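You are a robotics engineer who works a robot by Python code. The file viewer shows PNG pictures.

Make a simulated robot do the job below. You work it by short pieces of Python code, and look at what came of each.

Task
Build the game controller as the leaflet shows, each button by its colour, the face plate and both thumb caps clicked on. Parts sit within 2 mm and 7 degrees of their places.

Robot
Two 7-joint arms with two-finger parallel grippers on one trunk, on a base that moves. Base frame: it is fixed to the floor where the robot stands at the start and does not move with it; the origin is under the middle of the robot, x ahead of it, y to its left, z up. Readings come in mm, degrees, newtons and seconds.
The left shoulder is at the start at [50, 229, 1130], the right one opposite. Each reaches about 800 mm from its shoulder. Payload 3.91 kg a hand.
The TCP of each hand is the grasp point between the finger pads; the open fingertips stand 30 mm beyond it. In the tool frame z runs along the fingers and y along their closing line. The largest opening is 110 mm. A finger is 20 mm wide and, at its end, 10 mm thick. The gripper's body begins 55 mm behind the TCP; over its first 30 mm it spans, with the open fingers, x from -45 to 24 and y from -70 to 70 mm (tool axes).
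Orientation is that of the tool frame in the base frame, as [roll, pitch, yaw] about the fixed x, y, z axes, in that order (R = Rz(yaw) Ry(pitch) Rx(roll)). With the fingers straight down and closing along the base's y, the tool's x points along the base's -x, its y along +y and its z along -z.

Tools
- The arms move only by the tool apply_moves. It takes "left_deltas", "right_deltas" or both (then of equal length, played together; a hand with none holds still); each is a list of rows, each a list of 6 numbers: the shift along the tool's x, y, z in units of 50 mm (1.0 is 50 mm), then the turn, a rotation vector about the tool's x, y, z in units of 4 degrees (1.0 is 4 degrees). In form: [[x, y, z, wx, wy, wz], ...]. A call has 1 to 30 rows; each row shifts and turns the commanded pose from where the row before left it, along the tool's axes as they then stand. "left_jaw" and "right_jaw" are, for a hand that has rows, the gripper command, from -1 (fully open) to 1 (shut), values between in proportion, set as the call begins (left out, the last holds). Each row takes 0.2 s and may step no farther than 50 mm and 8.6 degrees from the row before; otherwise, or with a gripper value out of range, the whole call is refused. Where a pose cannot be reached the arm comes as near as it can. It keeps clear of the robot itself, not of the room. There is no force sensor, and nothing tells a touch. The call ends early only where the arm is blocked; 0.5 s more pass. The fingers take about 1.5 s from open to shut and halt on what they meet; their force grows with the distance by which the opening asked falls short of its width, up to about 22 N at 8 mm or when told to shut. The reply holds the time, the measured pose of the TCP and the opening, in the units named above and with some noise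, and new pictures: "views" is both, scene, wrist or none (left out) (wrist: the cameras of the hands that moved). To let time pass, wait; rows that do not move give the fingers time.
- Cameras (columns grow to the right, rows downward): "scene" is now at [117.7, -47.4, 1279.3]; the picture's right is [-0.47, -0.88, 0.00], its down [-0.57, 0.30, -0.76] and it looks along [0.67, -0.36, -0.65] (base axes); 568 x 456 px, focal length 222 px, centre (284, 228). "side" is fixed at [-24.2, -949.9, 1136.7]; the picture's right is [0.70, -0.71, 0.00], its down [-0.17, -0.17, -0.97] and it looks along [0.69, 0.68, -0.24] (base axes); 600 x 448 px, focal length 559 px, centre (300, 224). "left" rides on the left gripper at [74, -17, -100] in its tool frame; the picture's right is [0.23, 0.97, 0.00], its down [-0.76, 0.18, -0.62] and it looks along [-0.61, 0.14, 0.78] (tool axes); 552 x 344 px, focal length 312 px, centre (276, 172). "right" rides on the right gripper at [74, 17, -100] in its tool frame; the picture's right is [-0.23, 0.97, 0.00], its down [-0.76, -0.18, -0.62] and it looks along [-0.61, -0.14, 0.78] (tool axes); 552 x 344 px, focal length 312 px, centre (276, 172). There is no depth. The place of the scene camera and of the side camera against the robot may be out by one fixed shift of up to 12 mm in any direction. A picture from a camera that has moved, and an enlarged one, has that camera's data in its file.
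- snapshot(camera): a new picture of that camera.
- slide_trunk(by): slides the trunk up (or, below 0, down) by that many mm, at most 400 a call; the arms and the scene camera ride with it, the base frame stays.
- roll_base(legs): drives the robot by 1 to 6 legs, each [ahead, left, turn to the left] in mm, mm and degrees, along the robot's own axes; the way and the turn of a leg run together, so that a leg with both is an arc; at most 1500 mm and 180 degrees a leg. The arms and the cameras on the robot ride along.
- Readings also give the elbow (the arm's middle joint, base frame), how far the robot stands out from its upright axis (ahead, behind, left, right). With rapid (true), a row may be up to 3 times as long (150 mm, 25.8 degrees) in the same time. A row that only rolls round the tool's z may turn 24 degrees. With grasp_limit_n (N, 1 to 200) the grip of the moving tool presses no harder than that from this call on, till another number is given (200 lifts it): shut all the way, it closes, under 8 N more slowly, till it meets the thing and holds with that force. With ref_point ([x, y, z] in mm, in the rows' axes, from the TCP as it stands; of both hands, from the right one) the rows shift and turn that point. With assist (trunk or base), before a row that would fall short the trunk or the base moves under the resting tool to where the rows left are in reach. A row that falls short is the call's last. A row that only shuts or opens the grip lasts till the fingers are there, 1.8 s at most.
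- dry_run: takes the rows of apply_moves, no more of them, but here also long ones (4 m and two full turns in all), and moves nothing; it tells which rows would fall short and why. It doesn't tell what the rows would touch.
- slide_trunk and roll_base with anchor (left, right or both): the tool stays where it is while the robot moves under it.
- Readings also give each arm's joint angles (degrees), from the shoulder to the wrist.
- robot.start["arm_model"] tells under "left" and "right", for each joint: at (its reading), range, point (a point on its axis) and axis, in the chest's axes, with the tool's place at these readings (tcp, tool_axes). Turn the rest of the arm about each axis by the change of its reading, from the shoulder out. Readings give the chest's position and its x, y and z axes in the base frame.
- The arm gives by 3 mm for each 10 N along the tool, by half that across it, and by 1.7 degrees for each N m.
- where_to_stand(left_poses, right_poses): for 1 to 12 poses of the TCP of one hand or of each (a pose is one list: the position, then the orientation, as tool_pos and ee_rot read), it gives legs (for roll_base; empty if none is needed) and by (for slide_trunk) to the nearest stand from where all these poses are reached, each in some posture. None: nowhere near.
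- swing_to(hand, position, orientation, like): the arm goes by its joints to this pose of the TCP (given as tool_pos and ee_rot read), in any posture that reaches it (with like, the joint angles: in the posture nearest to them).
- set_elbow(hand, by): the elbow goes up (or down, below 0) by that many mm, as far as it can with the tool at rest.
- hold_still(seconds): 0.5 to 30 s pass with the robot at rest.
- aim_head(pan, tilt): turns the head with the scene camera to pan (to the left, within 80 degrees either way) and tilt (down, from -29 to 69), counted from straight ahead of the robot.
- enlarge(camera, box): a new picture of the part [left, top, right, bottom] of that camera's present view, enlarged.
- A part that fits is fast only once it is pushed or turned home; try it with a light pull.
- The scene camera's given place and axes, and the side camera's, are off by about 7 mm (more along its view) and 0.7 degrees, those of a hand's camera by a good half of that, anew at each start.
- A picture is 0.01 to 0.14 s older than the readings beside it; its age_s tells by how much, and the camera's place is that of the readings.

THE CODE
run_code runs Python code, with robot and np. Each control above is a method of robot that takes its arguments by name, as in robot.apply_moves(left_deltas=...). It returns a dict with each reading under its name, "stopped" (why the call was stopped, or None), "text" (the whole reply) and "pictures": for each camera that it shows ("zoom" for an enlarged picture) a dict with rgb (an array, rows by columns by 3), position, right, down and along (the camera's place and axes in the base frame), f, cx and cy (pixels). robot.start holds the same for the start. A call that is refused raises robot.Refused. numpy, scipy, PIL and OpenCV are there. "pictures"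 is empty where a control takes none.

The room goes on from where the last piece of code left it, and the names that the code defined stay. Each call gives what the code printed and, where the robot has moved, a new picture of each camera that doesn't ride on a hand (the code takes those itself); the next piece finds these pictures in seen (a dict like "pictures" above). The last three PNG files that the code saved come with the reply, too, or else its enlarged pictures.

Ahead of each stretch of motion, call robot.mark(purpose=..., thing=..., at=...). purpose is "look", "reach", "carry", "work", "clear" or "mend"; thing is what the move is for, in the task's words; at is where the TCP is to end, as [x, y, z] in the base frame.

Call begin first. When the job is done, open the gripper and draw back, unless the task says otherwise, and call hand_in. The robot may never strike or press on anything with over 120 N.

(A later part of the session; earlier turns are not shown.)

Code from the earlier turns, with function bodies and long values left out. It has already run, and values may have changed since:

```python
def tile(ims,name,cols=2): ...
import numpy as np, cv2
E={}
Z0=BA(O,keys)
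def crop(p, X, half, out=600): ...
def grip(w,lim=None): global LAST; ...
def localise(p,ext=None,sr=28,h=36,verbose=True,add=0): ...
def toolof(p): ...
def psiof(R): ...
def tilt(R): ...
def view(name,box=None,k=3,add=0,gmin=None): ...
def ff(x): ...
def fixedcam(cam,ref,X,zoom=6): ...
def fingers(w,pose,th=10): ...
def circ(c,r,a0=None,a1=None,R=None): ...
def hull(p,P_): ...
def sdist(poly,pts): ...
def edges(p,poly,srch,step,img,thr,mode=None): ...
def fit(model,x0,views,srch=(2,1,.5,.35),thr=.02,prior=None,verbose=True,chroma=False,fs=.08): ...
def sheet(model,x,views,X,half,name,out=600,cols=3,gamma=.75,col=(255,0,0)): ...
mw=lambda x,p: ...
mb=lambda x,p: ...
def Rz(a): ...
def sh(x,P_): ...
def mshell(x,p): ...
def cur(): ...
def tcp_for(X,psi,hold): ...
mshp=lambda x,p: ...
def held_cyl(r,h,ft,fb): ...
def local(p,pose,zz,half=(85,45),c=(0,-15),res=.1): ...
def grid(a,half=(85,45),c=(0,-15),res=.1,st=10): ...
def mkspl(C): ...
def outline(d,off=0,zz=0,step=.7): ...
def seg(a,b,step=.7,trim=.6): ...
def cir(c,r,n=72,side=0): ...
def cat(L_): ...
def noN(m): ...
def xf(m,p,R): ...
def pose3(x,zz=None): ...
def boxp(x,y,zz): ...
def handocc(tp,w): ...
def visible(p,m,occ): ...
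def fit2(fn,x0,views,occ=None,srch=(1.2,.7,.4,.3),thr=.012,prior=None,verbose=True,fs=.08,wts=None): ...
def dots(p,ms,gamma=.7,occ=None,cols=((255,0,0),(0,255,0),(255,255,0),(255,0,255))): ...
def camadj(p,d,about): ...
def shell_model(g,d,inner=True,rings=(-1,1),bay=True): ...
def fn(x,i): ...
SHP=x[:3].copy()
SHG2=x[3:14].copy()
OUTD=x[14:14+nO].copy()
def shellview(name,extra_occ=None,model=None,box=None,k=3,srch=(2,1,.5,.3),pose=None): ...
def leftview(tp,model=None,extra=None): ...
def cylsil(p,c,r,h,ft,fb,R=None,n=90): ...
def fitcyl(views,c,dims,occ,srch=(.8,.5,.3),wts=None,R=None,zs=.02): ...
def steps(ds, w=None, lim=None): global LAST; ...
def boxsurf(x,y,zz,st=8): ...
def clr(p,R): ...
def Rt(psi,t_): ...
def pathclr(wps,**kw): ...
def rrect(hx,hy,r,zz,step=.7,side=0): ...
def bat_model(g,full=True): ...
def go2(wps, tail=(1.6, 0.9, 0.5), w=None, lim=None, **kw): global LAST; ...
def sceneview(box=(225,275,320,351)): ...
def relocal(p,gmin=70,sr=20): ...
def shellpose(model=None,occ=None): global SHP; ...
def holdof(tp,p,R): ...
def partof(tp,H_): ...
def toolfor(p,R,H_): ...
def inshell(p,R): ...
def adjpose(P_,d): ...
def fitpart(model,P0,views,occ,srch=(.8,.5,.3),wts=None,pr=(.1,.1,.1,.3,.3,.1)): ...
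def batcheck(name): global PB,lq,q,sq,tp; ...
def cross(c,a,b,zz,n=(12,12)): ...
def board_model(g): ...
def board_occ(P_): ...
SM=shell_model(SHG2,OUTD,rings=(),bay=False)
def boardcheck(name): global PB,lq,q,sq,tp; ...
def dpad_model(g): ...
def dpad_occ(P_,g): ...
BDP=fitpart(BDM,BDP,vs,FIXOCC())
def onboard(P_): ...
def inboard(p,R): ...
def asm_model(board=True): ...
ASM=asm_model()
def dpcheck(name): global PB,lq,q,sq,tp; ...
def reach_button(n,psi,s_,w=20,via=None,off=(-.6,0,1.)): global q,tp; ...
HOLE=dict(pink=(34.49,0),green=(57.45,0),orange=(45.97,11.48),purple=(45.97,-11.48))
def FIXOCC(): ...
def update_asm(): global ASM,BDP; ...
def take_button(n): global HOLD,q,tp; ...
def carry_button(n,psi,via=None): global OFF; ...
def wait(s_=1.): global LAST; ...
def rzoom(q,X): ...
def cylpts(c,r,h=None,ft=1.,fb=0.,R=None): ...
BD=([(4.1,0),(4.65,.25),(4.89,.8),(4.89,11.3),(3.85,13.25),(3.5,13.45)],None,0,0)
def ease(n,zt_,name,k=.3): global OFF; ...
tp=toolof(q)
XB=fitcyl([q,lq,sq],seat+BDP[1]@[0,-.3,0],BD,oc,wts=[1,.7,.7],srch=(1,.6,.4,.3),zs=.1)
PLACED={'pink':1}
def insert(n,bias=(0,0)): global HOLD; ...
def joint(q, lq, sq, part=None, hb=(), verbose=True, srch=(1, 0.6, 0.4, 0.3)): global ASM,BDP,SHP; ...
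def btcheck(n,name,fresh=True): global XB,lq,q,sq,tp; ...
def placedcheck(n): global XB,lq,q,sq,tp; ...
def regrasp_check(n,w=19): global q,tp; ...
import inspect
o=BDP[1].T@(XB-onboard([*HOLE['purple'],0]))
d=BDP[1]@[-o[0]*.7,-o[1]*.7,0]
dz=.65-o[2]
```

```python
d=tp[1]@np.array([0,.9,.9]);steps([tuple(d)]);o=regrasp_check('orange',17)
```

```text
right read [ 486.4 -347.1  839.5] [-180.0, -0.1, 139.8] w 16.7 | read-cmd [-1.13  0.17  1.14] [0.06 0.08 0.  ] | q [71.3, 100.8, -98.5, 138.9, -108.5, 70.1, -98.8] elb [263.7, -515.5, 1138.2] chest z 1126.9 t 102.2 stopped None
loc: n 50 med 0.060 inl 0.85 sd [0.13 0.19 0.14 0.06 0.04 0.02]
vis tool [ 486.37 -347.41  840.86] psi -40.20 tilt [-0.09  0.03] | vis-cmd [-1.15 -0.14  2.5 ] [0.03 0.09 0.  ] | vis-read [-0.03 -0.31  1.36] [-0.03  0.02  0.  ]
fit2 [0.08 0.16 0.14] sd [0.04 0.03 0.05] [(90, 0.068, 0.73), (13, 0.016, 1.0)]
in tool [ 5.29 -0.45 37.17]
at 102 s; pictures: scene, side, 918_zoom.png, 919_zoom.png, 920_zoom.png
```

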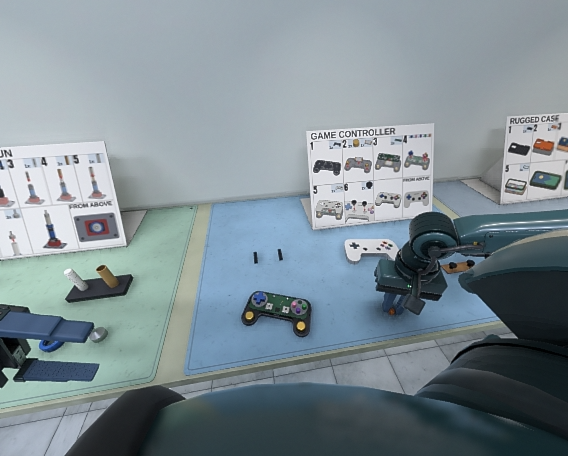

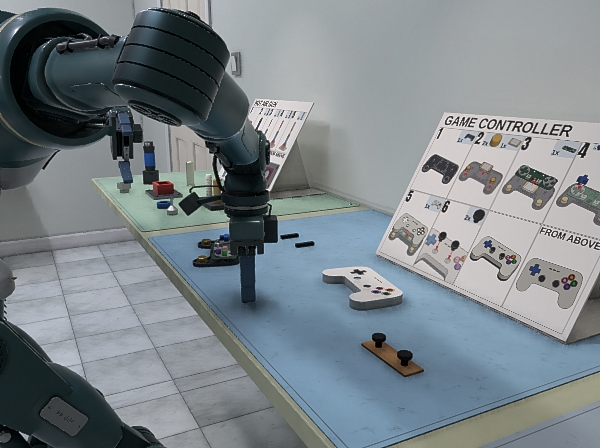

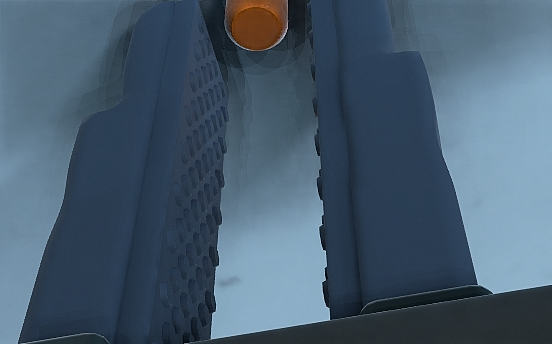

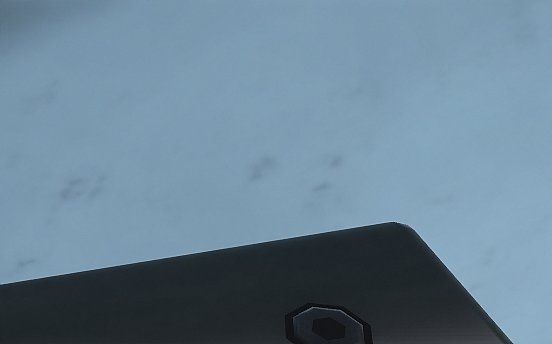

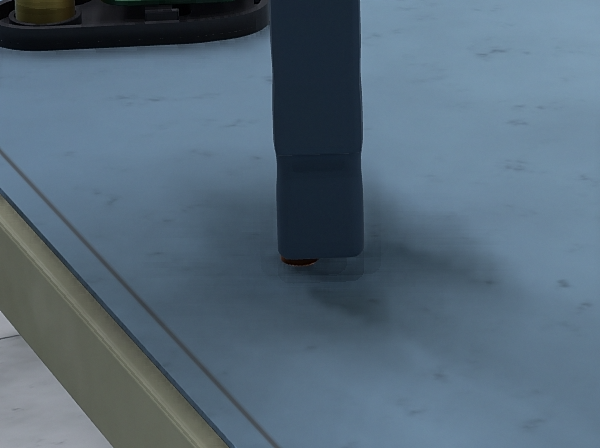

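```python
take_button('orange')
vs=update_asm()
tile([dots(crop(p,sh(SHP,[30,-5,12]),(50,36),620),[xf(ASM,*pose3(SHP))]+[cylsil(p,onboard([*HOLE[n],.2]),*BD) for n in PLACED],.7) for p in vs],'a.png',3)
```

```text
right read [ 486.3 -347.2  839.5] [-180.0, -0.1, 139.8] w 9.0 | read-cmd [-1.23  0.07  1.14] [0.06 0.08 0.  ] | q [71.3, 100.8, -98.5, 138.9, -108.6, 70.1, -98.8] elb [263.5, -516.9, 1139.6] chest z 1126.9 t 102.9 stopped None
loc: n 59 med 0.047 inl 0.88 sd [0.09 0.12 0.1  0.04 0.03 0.01]
vis tool [ 486.36 -347.38  840.79] psi -40.20 tilt [-0.1   0.04] | vis-cmd [-1.17 -0.11  2.44] [ 0.04  0.1  -0.  ] | vis-read [ 0.06 -0.18  1.29] [-0.02  0.03 -0.  ]
fit2 [-0.02  0.11  0.43] sd [0.05 0.05 0.04] [(42, 0.062, 0.86), (21, 0.031, 1.0)]
hold [ 5.3  -0.08 36.81] 0.4324399361206588
loc: n 306 med 0.051 inl 0.86 sd [0.08 0.09 0.07 0.01 0.01 0.  ]
loc: n 271 med 0.033 inl 0.90 sd [0.03 0.02 0.04 0.   0.   0.  ]
fit2 [ 613.93 -132.    -40.1 ] sd [0.01 0.01 0.01] [(1392, 0.038, 0.95), (1139, 0.036, 0.97), (1035, 0.089, 0.71)]
shell moved by [-0.12 -0.12  0.01]
fit2 [-0.    0.1   0.06  0.03 -0.06  0.05] sd [0.01 0.01 0.01 0.02 0.03 0.01] [(618, 0.054, 0.84), (438, 0.045, 0.89), (344, 0.053, 0.78)]
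board [-0.38 -0.21 11.6 ] [ 0.1   0.02 -0.2 ]
at 103 s; pictures: scene, side, b.png, a.png
```

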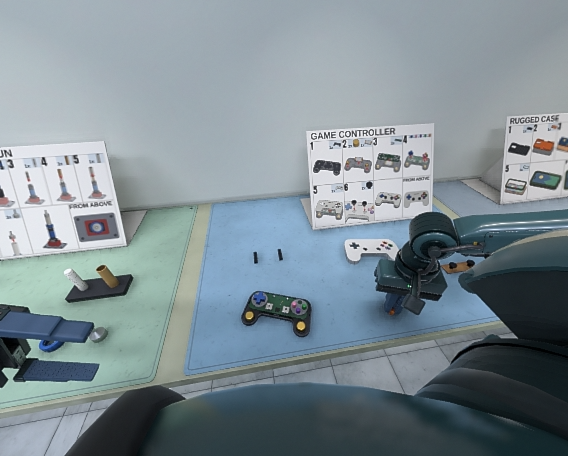

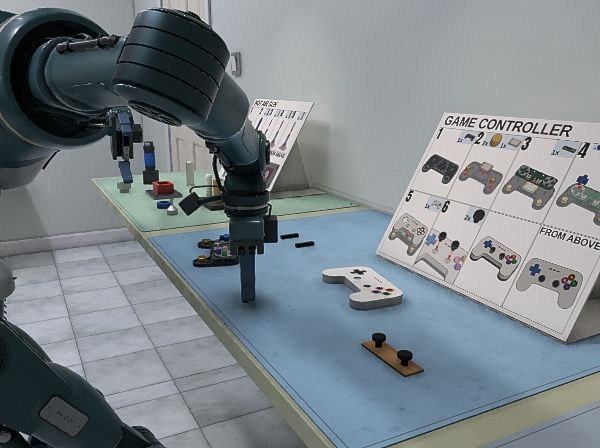

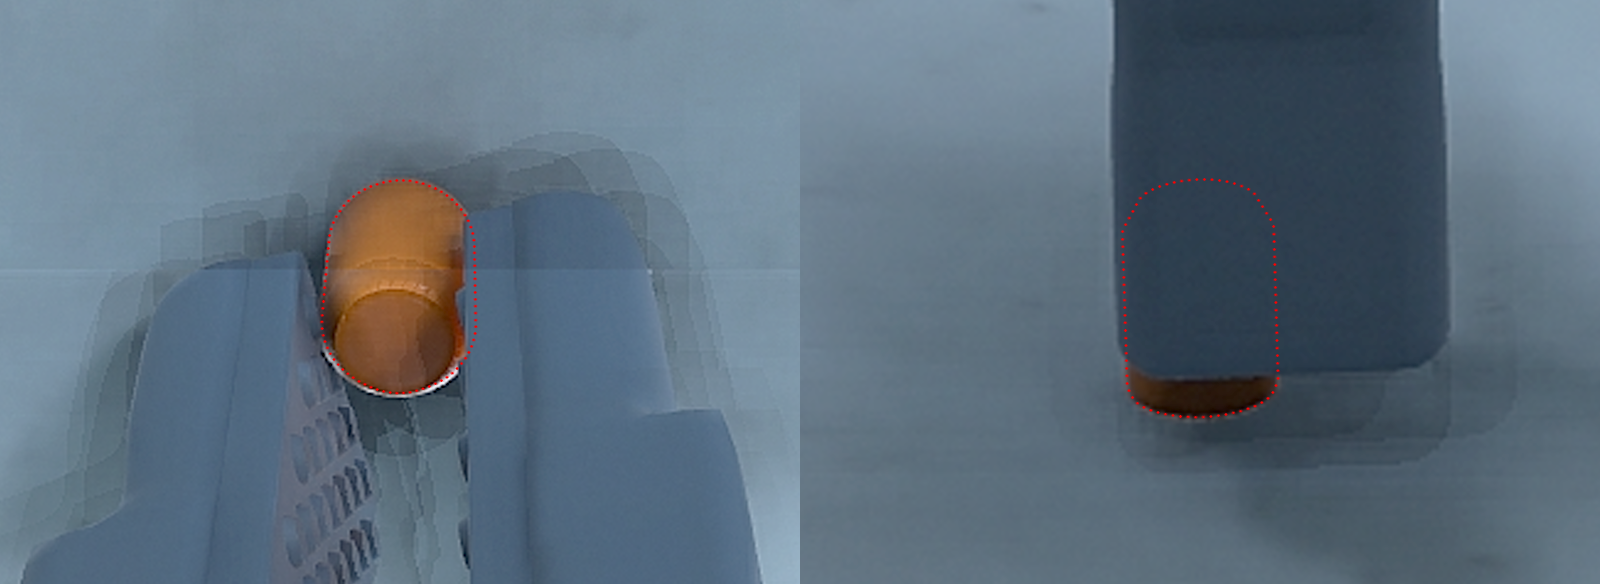

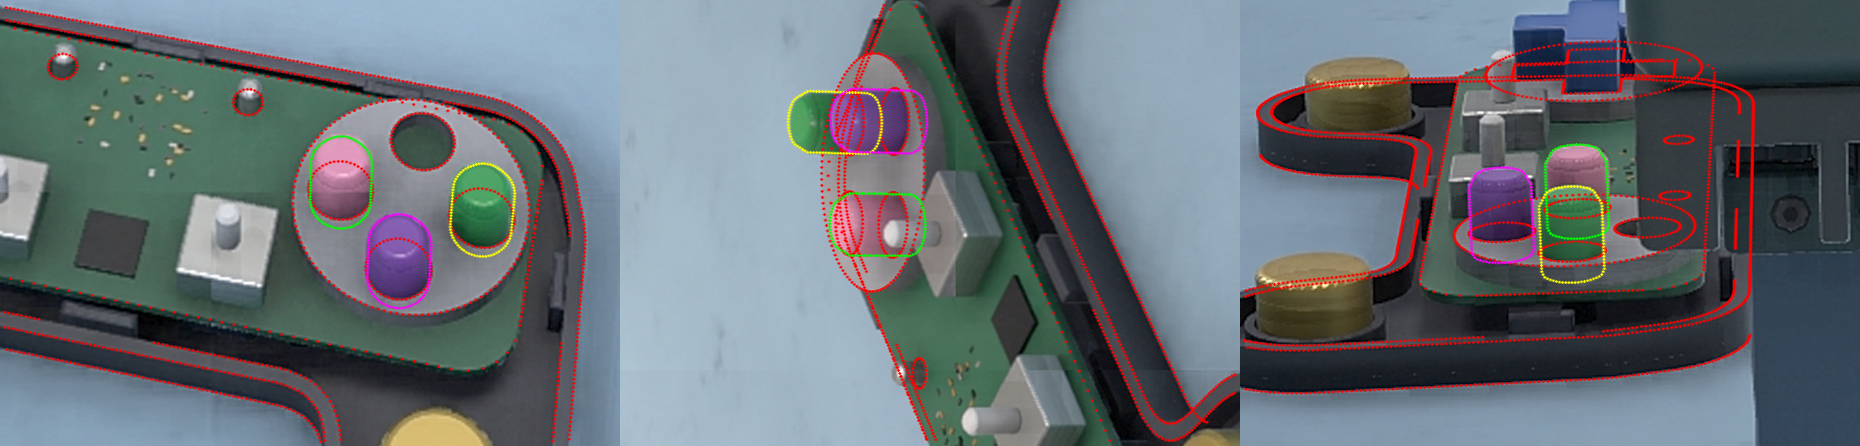

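```python
carry_button('orange',-40.2,via=[(cur()+[0,0,55],None)])
```

```text
[(249, 12), (257, 32), (266, 58), (259, 59), (253, 59), (254, 58), (258, 58), (256, 46), (248, 29), (246, 24)]
12 rows right read [ 596.5 -176.7  856.6] [-180.0, -0.1, 139.8] w 9.0 | read-cmd [-0.92 -0.07 -0.77] [0.06 0.08 0.  ] | q [78.5, 55.7, -94.6, 126.8, -103.6, 82.7, -67.7] elb [489.1, -453.6, 1092.6] chest z 1129.9 t 105.6 stopped None
fit2 [-0.55  0.07  1.39  0.09  0.17 -0.01] sd [0.02 0.02 0.04 0.03 0.04 0.02] [(947, 0.037, 0.89)]
vis tool [ 596.65 -177.39  859.66] psi -40.21 tilt [-0.17  0.09] | vis-cmd [-0.77 -0.76  2.29] [ 0.09  0.17 -0.01]
shell d [ 0.  0. -0.] board [-0.36 -0.19 11.53] [ 0.1   0.   -0.21]
offset [-0.69 -0.61  2.24] tilt [-0.13  0.09] tips 26.047347327495686 | by hold [ 0.31 -0.49  7.71] fit [ 0.49 -0.45  7.73]
at 106 s; pictures: scene, side, a.png
```

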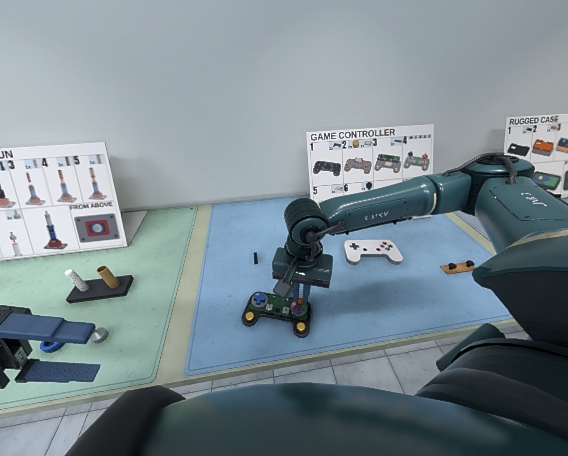

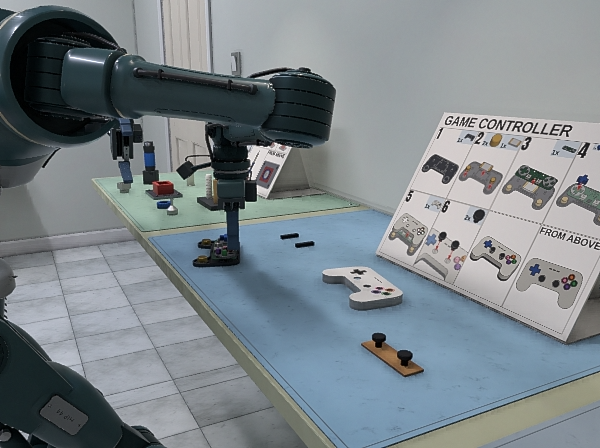

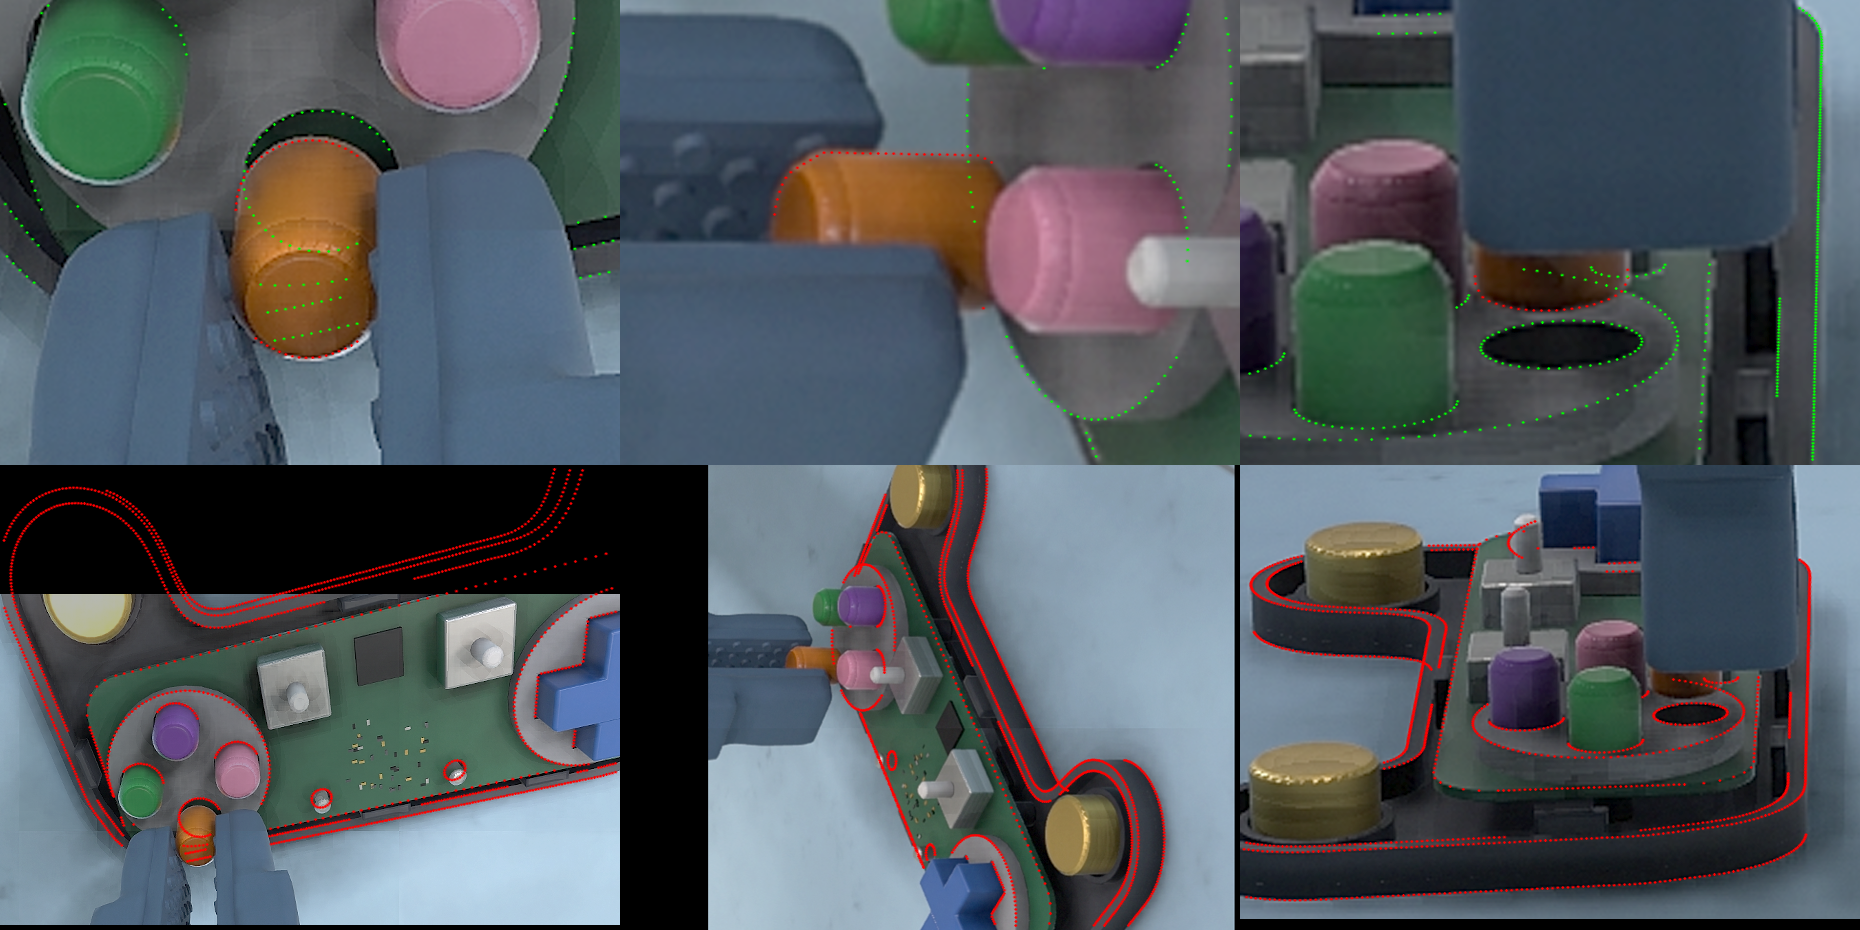

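```python
OM=np.array([-.35,-.7,1.5]);print(insert('orange'))
```

```text
step [ 0.36  0.16 -4.46]
right read [ 597.5 -176.6  851.9] [-180.0, -0.1, 139.8] w 9.0 | read-cmd [-0.27 -0.13 -1.  ] [0.06 0.08 0.  ] | q [77.9, 55.6, -94.9, 126.4, -104.3, 82.2, -67.9] elb [488.7, -454.8, 1089.1] chest z 1129.9 t 106.7 stopped None
fit2 [ 0.21 -0.44  1.    0.14  0.21 -0.05] sd [0.02 0.02 0.04 0.03 0.04 0.02] [(944, 0.036, 0.85)]
vis tool [ 597.79 -177.77  854.8 ] psi -40.25 tilt [-0.21  0.14] | vis-cmd [ 0.01 -1.3   1.9 ] [ 0.14  0.21 -0.05]
shell d [-0. -0.  0.] board [-0.33 -0.14 11.42] [ 0.16  0.01 -0.08]
offset [-0.17 -1.44  1.88] tilt [-0.09  0.08] tips 21.223135208470012 | by hold [0.22 0.51 3.  ] fit [-0.09  0.04  3.49]
not entered
False
at 107 s; pictures: scene, side, a.png
```

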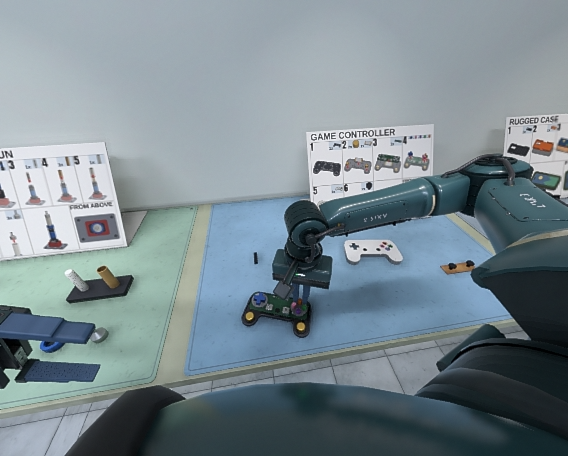

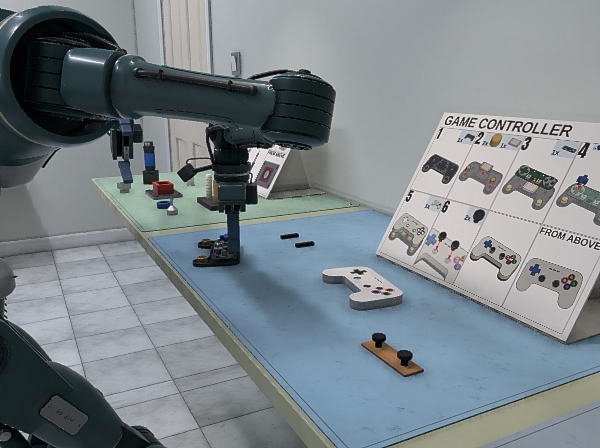

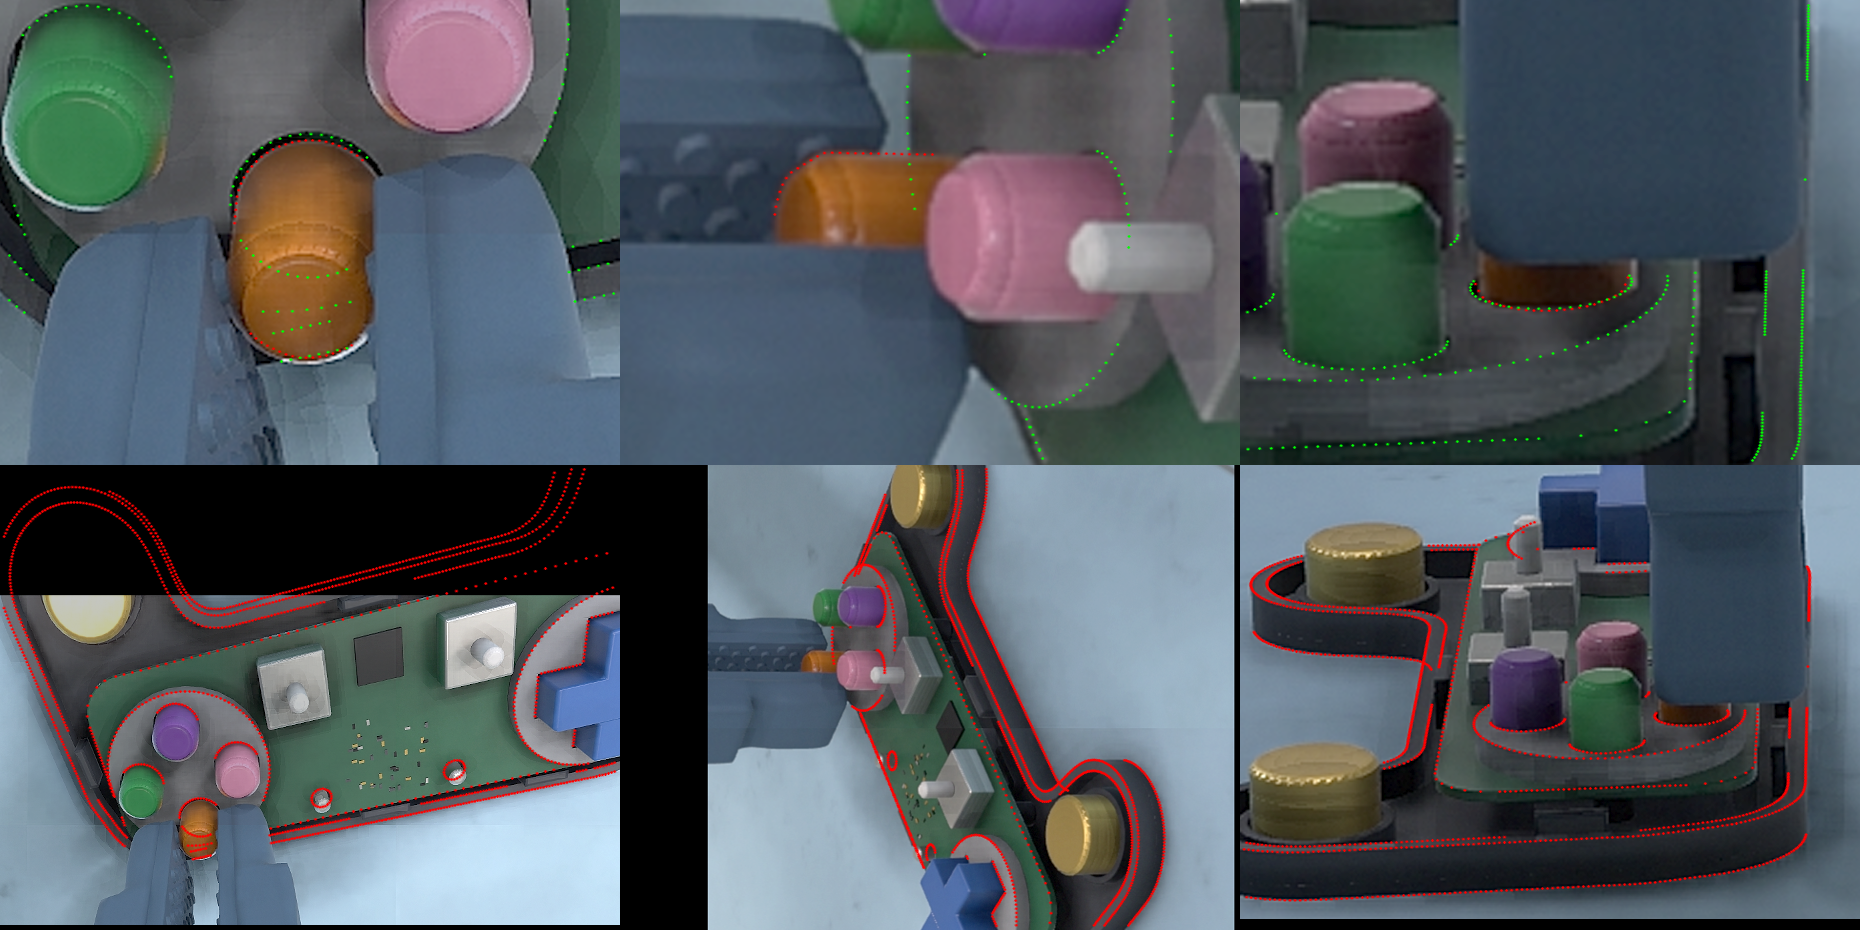

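```python
d=BDP[1]@[-.05,-.15,0];dz=-2.65
steps([(d[0],d[1],dz*.25),(0,0,dz*.3),(0,0,dz*.25),(0,0,dz*.2)]);btcheck('orange','j_orange')
```

```text
right read [ 597.8 -177.7  849.6] [-180.0, -0.1, 139.8] w 9.0 | read-cmd [ 0.11 -1.36 -0.65] [0.06 0.08 0.  ] | q [77.6, 55.4, -95.1, 126.1, -104.7, 82.0, -67.9] elb [487.9, -454.2, 1085.6] chest z 1129.9 t 107.9 stopped None
fit2 [ 0.28 -0.37  0.71  0.11  0.    0.01] sd [0.02 0.02 0.04 0.03 0.04 0.02] [(951, 0.038, 0.88)]
vis tool [ 597.67 -177.54  851.86] psi -40.19 tilt [-0.    0.11] | vis-cmd [-0.02 -1.21  1.61] [0.11 0.   0.01]
shell d [0.   0.   0.01] board [-0.44 -0.08 11.45] [ 0.17 -0.    0.  ]
offset [ 0.19 -1.    1.72] tilt [-0.09  0.07] tips 18.41981379446395 | by hold [-0.11  0.2   0.15] fit [0.13 0.3  0.27]
at 108 s; pictures: scene, side, a.png
```

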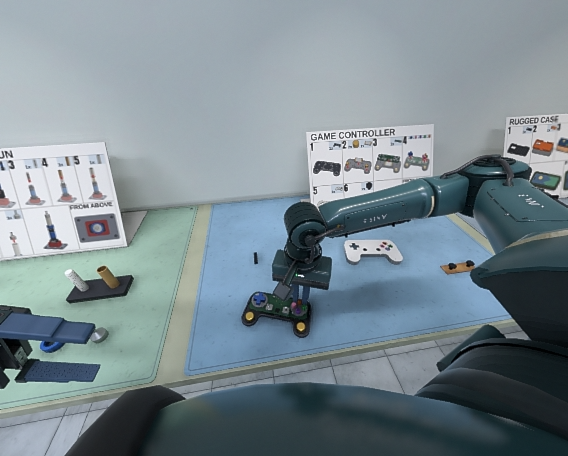

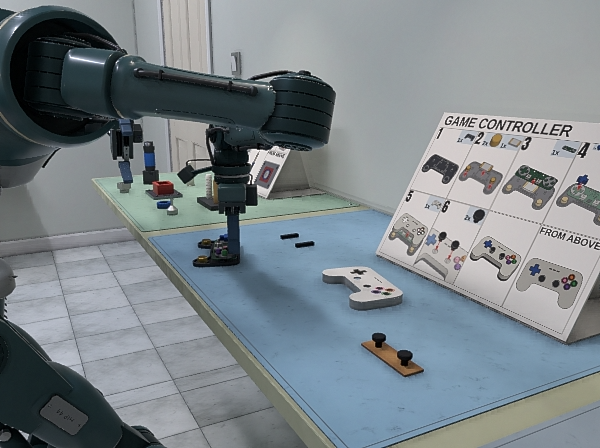

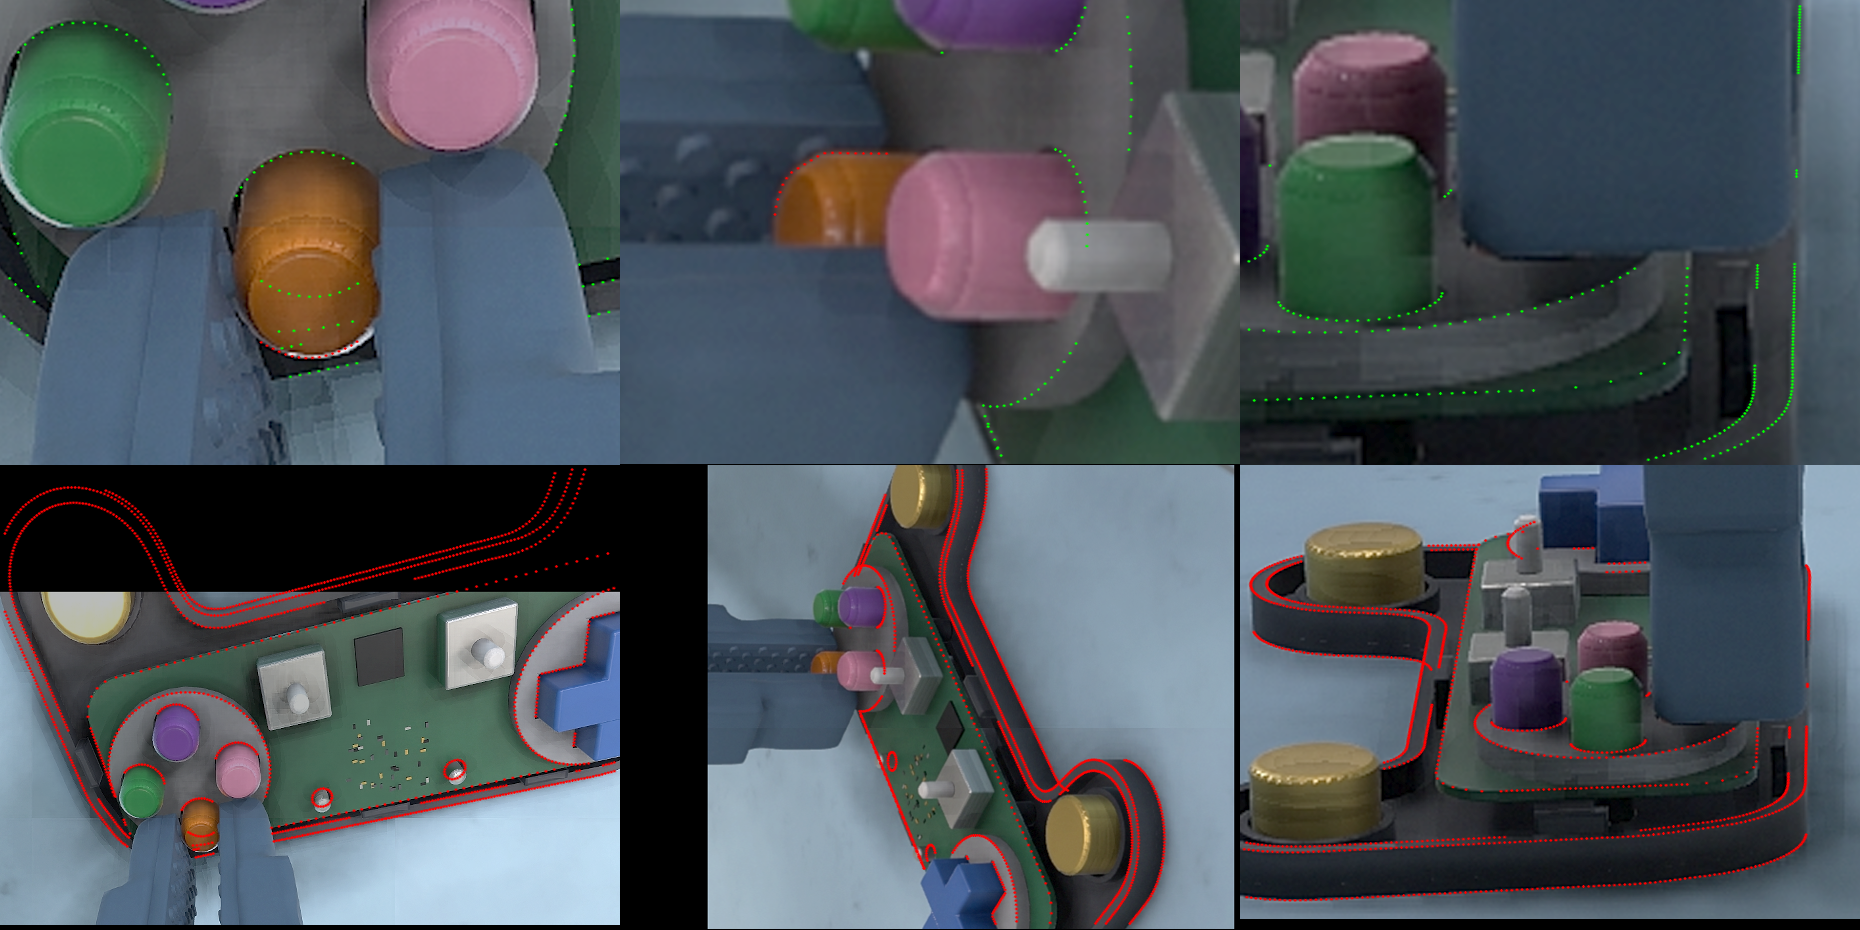

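```python
robot.mark(purpose='clear',thing='orange button',at=list(cur()+[0,0,20]))
grip(17)
placedcheck('orange')
print(E.keys())
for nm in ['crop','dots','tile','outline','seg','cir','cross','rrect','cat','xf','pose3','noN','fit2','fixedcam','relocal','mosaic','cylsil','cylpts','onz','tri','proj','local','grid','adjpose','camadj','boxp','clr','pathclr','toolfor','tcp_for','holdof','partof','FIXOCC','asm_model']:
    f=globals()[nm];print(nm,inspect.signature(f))
print(OUTD if not hasattr(OUTD,'shape') else OUTD.shape, type(SM), len(SM), [np.shape(a) for a in SM]);print(SHG2)
XP=np.array([655,-446,Z0+15])
tile([crop(E[n],XP,(100,75),900) for n in ['r1','s1','d0','l2']],'a.png',2)
```

```text
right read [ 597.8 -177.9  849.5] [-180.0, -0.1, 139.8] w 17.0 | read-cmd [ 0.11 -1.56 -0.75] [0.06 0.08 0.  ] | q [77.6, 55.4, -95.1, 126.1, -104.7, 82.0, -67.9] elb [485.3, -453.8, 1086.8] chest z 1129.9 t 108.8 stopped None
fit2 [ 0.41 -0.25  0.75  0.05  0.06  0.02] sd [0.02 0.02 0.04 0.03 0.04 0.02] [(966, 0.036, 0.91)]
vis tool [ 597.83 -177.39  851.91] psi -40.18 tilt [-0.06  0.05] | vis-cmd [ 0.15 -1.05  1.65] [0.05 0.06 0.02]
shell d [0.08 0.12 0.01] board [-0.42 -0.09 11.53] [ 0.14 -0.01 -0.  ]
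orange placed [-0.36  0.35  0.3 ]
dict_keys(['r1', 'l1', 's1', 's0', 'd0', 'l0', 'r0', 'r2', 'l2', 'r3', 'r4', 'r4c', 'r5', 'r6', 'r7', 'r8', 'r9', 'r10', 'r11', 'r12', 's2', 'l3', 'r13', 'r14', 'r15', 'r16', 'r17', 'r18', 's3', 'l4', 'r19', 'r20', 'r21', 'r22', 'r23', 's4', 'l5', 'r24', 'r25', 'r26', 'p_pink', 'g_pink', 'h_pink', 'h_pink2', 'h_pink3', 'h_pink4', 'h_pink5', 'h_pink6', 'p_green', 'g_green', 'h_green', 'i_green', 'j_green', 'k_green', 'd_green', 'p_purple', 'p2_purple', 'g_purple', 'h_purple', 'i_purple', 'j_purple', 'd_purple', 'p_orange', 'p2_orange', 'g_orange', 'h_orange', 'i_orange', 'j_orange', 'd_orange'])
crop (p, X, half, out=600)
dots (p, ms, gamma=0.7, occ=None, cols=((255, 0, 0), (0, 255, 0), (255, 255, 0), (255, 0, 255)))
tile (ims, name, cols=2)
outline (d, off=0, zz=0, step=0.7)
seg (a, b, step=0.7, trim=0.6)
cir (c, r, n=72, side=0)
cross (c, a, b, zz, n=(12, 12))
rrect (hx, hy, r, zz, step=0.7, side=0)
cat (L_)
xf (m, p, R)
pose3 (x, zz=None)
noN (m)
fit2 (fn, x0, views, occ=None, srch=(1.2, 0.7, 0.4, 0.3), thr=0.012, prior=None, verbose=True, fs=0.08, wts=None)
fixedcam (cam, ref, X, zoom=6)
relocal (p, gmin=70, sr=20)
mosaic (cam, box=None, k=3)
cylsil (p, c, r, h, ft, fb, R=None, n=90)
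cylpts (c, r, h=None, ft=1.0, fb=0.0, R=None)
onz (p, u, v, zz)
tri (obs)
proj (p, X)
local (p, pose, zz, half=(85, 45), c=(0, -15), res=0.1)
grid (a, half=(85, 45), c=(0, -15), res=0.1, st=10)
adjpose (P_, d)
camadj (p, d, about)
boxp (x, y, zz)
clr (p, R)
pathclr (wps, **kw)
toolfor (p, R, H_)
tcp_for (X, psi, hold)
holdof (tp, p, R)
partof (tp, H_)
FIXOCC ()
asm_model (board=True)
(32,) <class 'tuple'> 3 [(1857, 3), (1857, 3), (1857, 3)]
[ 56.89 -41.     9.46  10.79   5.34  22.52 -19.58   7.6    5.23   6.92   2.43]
at 109 s; pictures: scene, side, b.png, a.png
```

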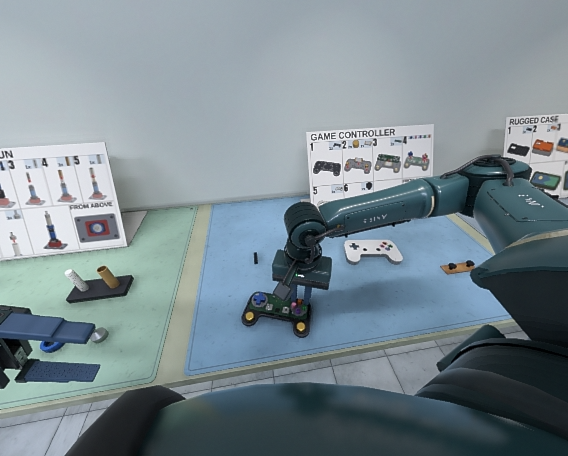

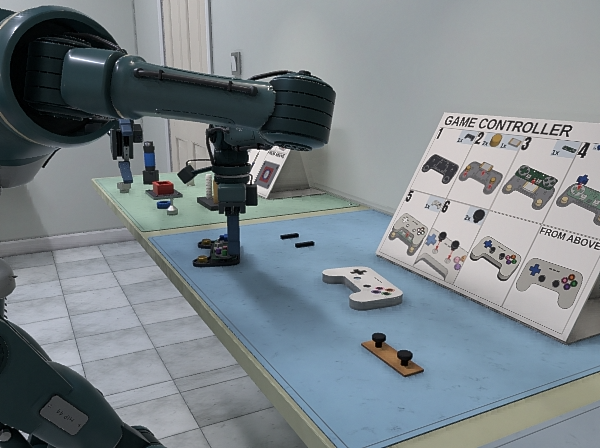

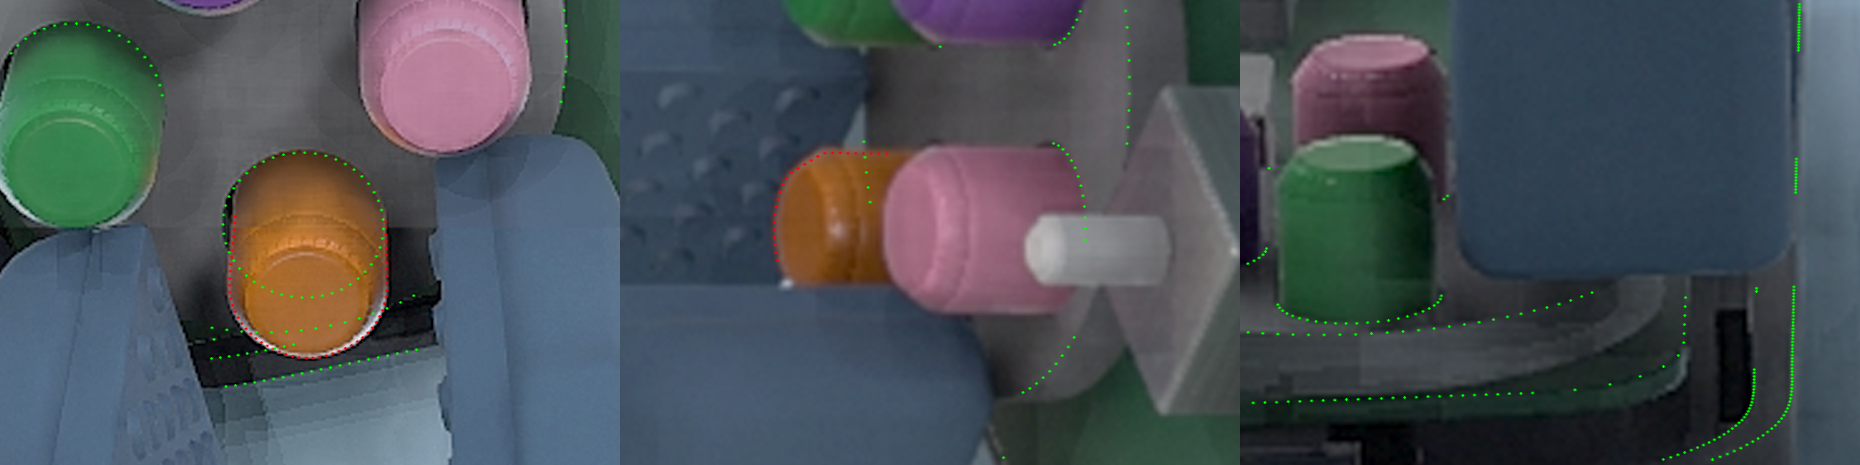

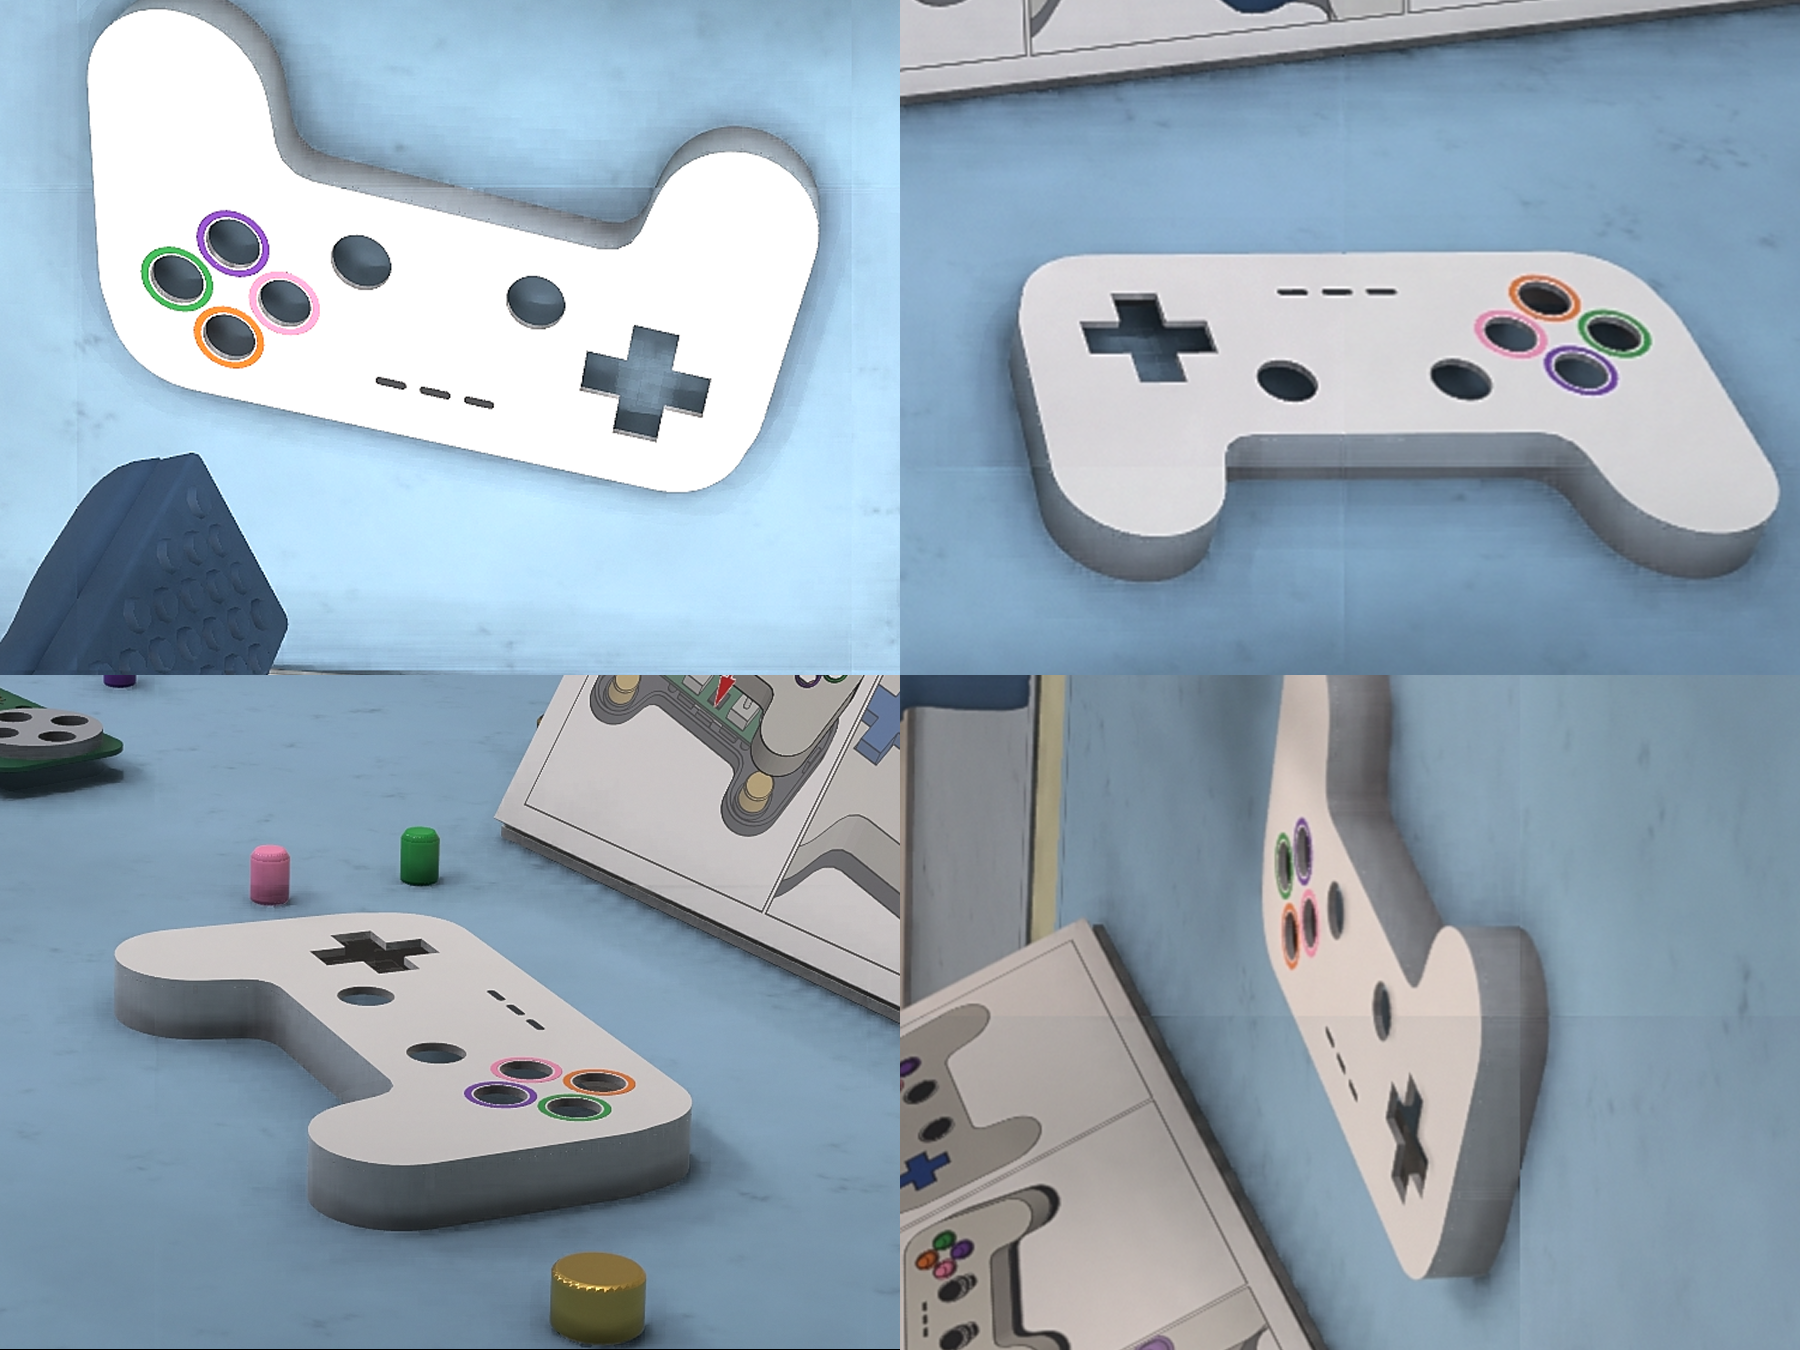

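```python
o_=outline(OUTD,0,0);print([a[:2] for a in o_], o_[0][:,:2].min(0), o_[0][:,:2].max(0))
c_=cross([-46,0],13,4.5,15.);print([a[:2] for a in c_], c_[0].min(0), c_[0].max(0))
c_=cir([1,2,3],5);print([a[:2] for a in c_])
def plm(g,bottom=True):
    H,off,rb,rs,ca,cb,sx,sy,bx,bd=g
    L_=[noN(outline(OUTD,off,H))]
    if bottom:L_.append(outline(OUTD,off,0))
    for (x,y) in [(bx-bd,0),(bx+bd,0),(bx,bd),(bx,-bd)]:L_.append(cir([x,y,H],rb,48))
    for s in(-1,1):L_.append(cir([s*sx,sy,H],rs,48))
    L_.append(noN(cross([-bx,0],ca,cb,H)))
    return cat(L_)
g0=np.array([15.3,0,5.6,6.5,14,5,19,-13.8,45.97,11.48])
mid=(np.array([653.8,-424.9])+[636.2,-458.5])/2+[-2,0]
hd=-27.6;PL0=np.r_[mid+13.8*np.array([np.cos(np.radians(hd)),np.sin(np.radians(hd))]),hd];print(PL0)
vs=[E[n] for n in ['r1','s1','d0','l2']]
tile([dots(crop(p,XP,(100,75),900),[xf(plm(g0),*pose3(PL0))]) for p in vs],'a.png',2)
```

```text
[array([[-0.  , 27.03,  0.  ],
       [ 0.7 , 27.03,  0.  ]]), array([[ 1.,  0.,  0.],
       [ 1., -0.,  0.]]), array([[-0.,  1.,  0.],
       [ 0.,  1.,  0.]])] [-75.77 -58.69] [75.77 27.04]
[array([[-33.6 ,   4.5 ,  15.  ],
       [-34.26,   4.5 ,  15.  ]]), array([[-1.,  0.,  0.],
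       [-1.,  0.,  0.]]), array([[0., 0., 0.],
       [0., 0., 0.]])] [-59. -13.  15.] [-33.  13.  15.]
[array([[6.  , 2.  , 3.  ],
       [5.98, 2.44, 3.  ]]), array([[-0.  ,  1.  ,  0.  ],
       [-0.09,  1.  ,  0.  ]]), array([[0., 0., 0.],
       [0., 0., 0.]])]
[ 655.23 -448.09  -27.6 ]
at 109 s; pictures: a.png
```

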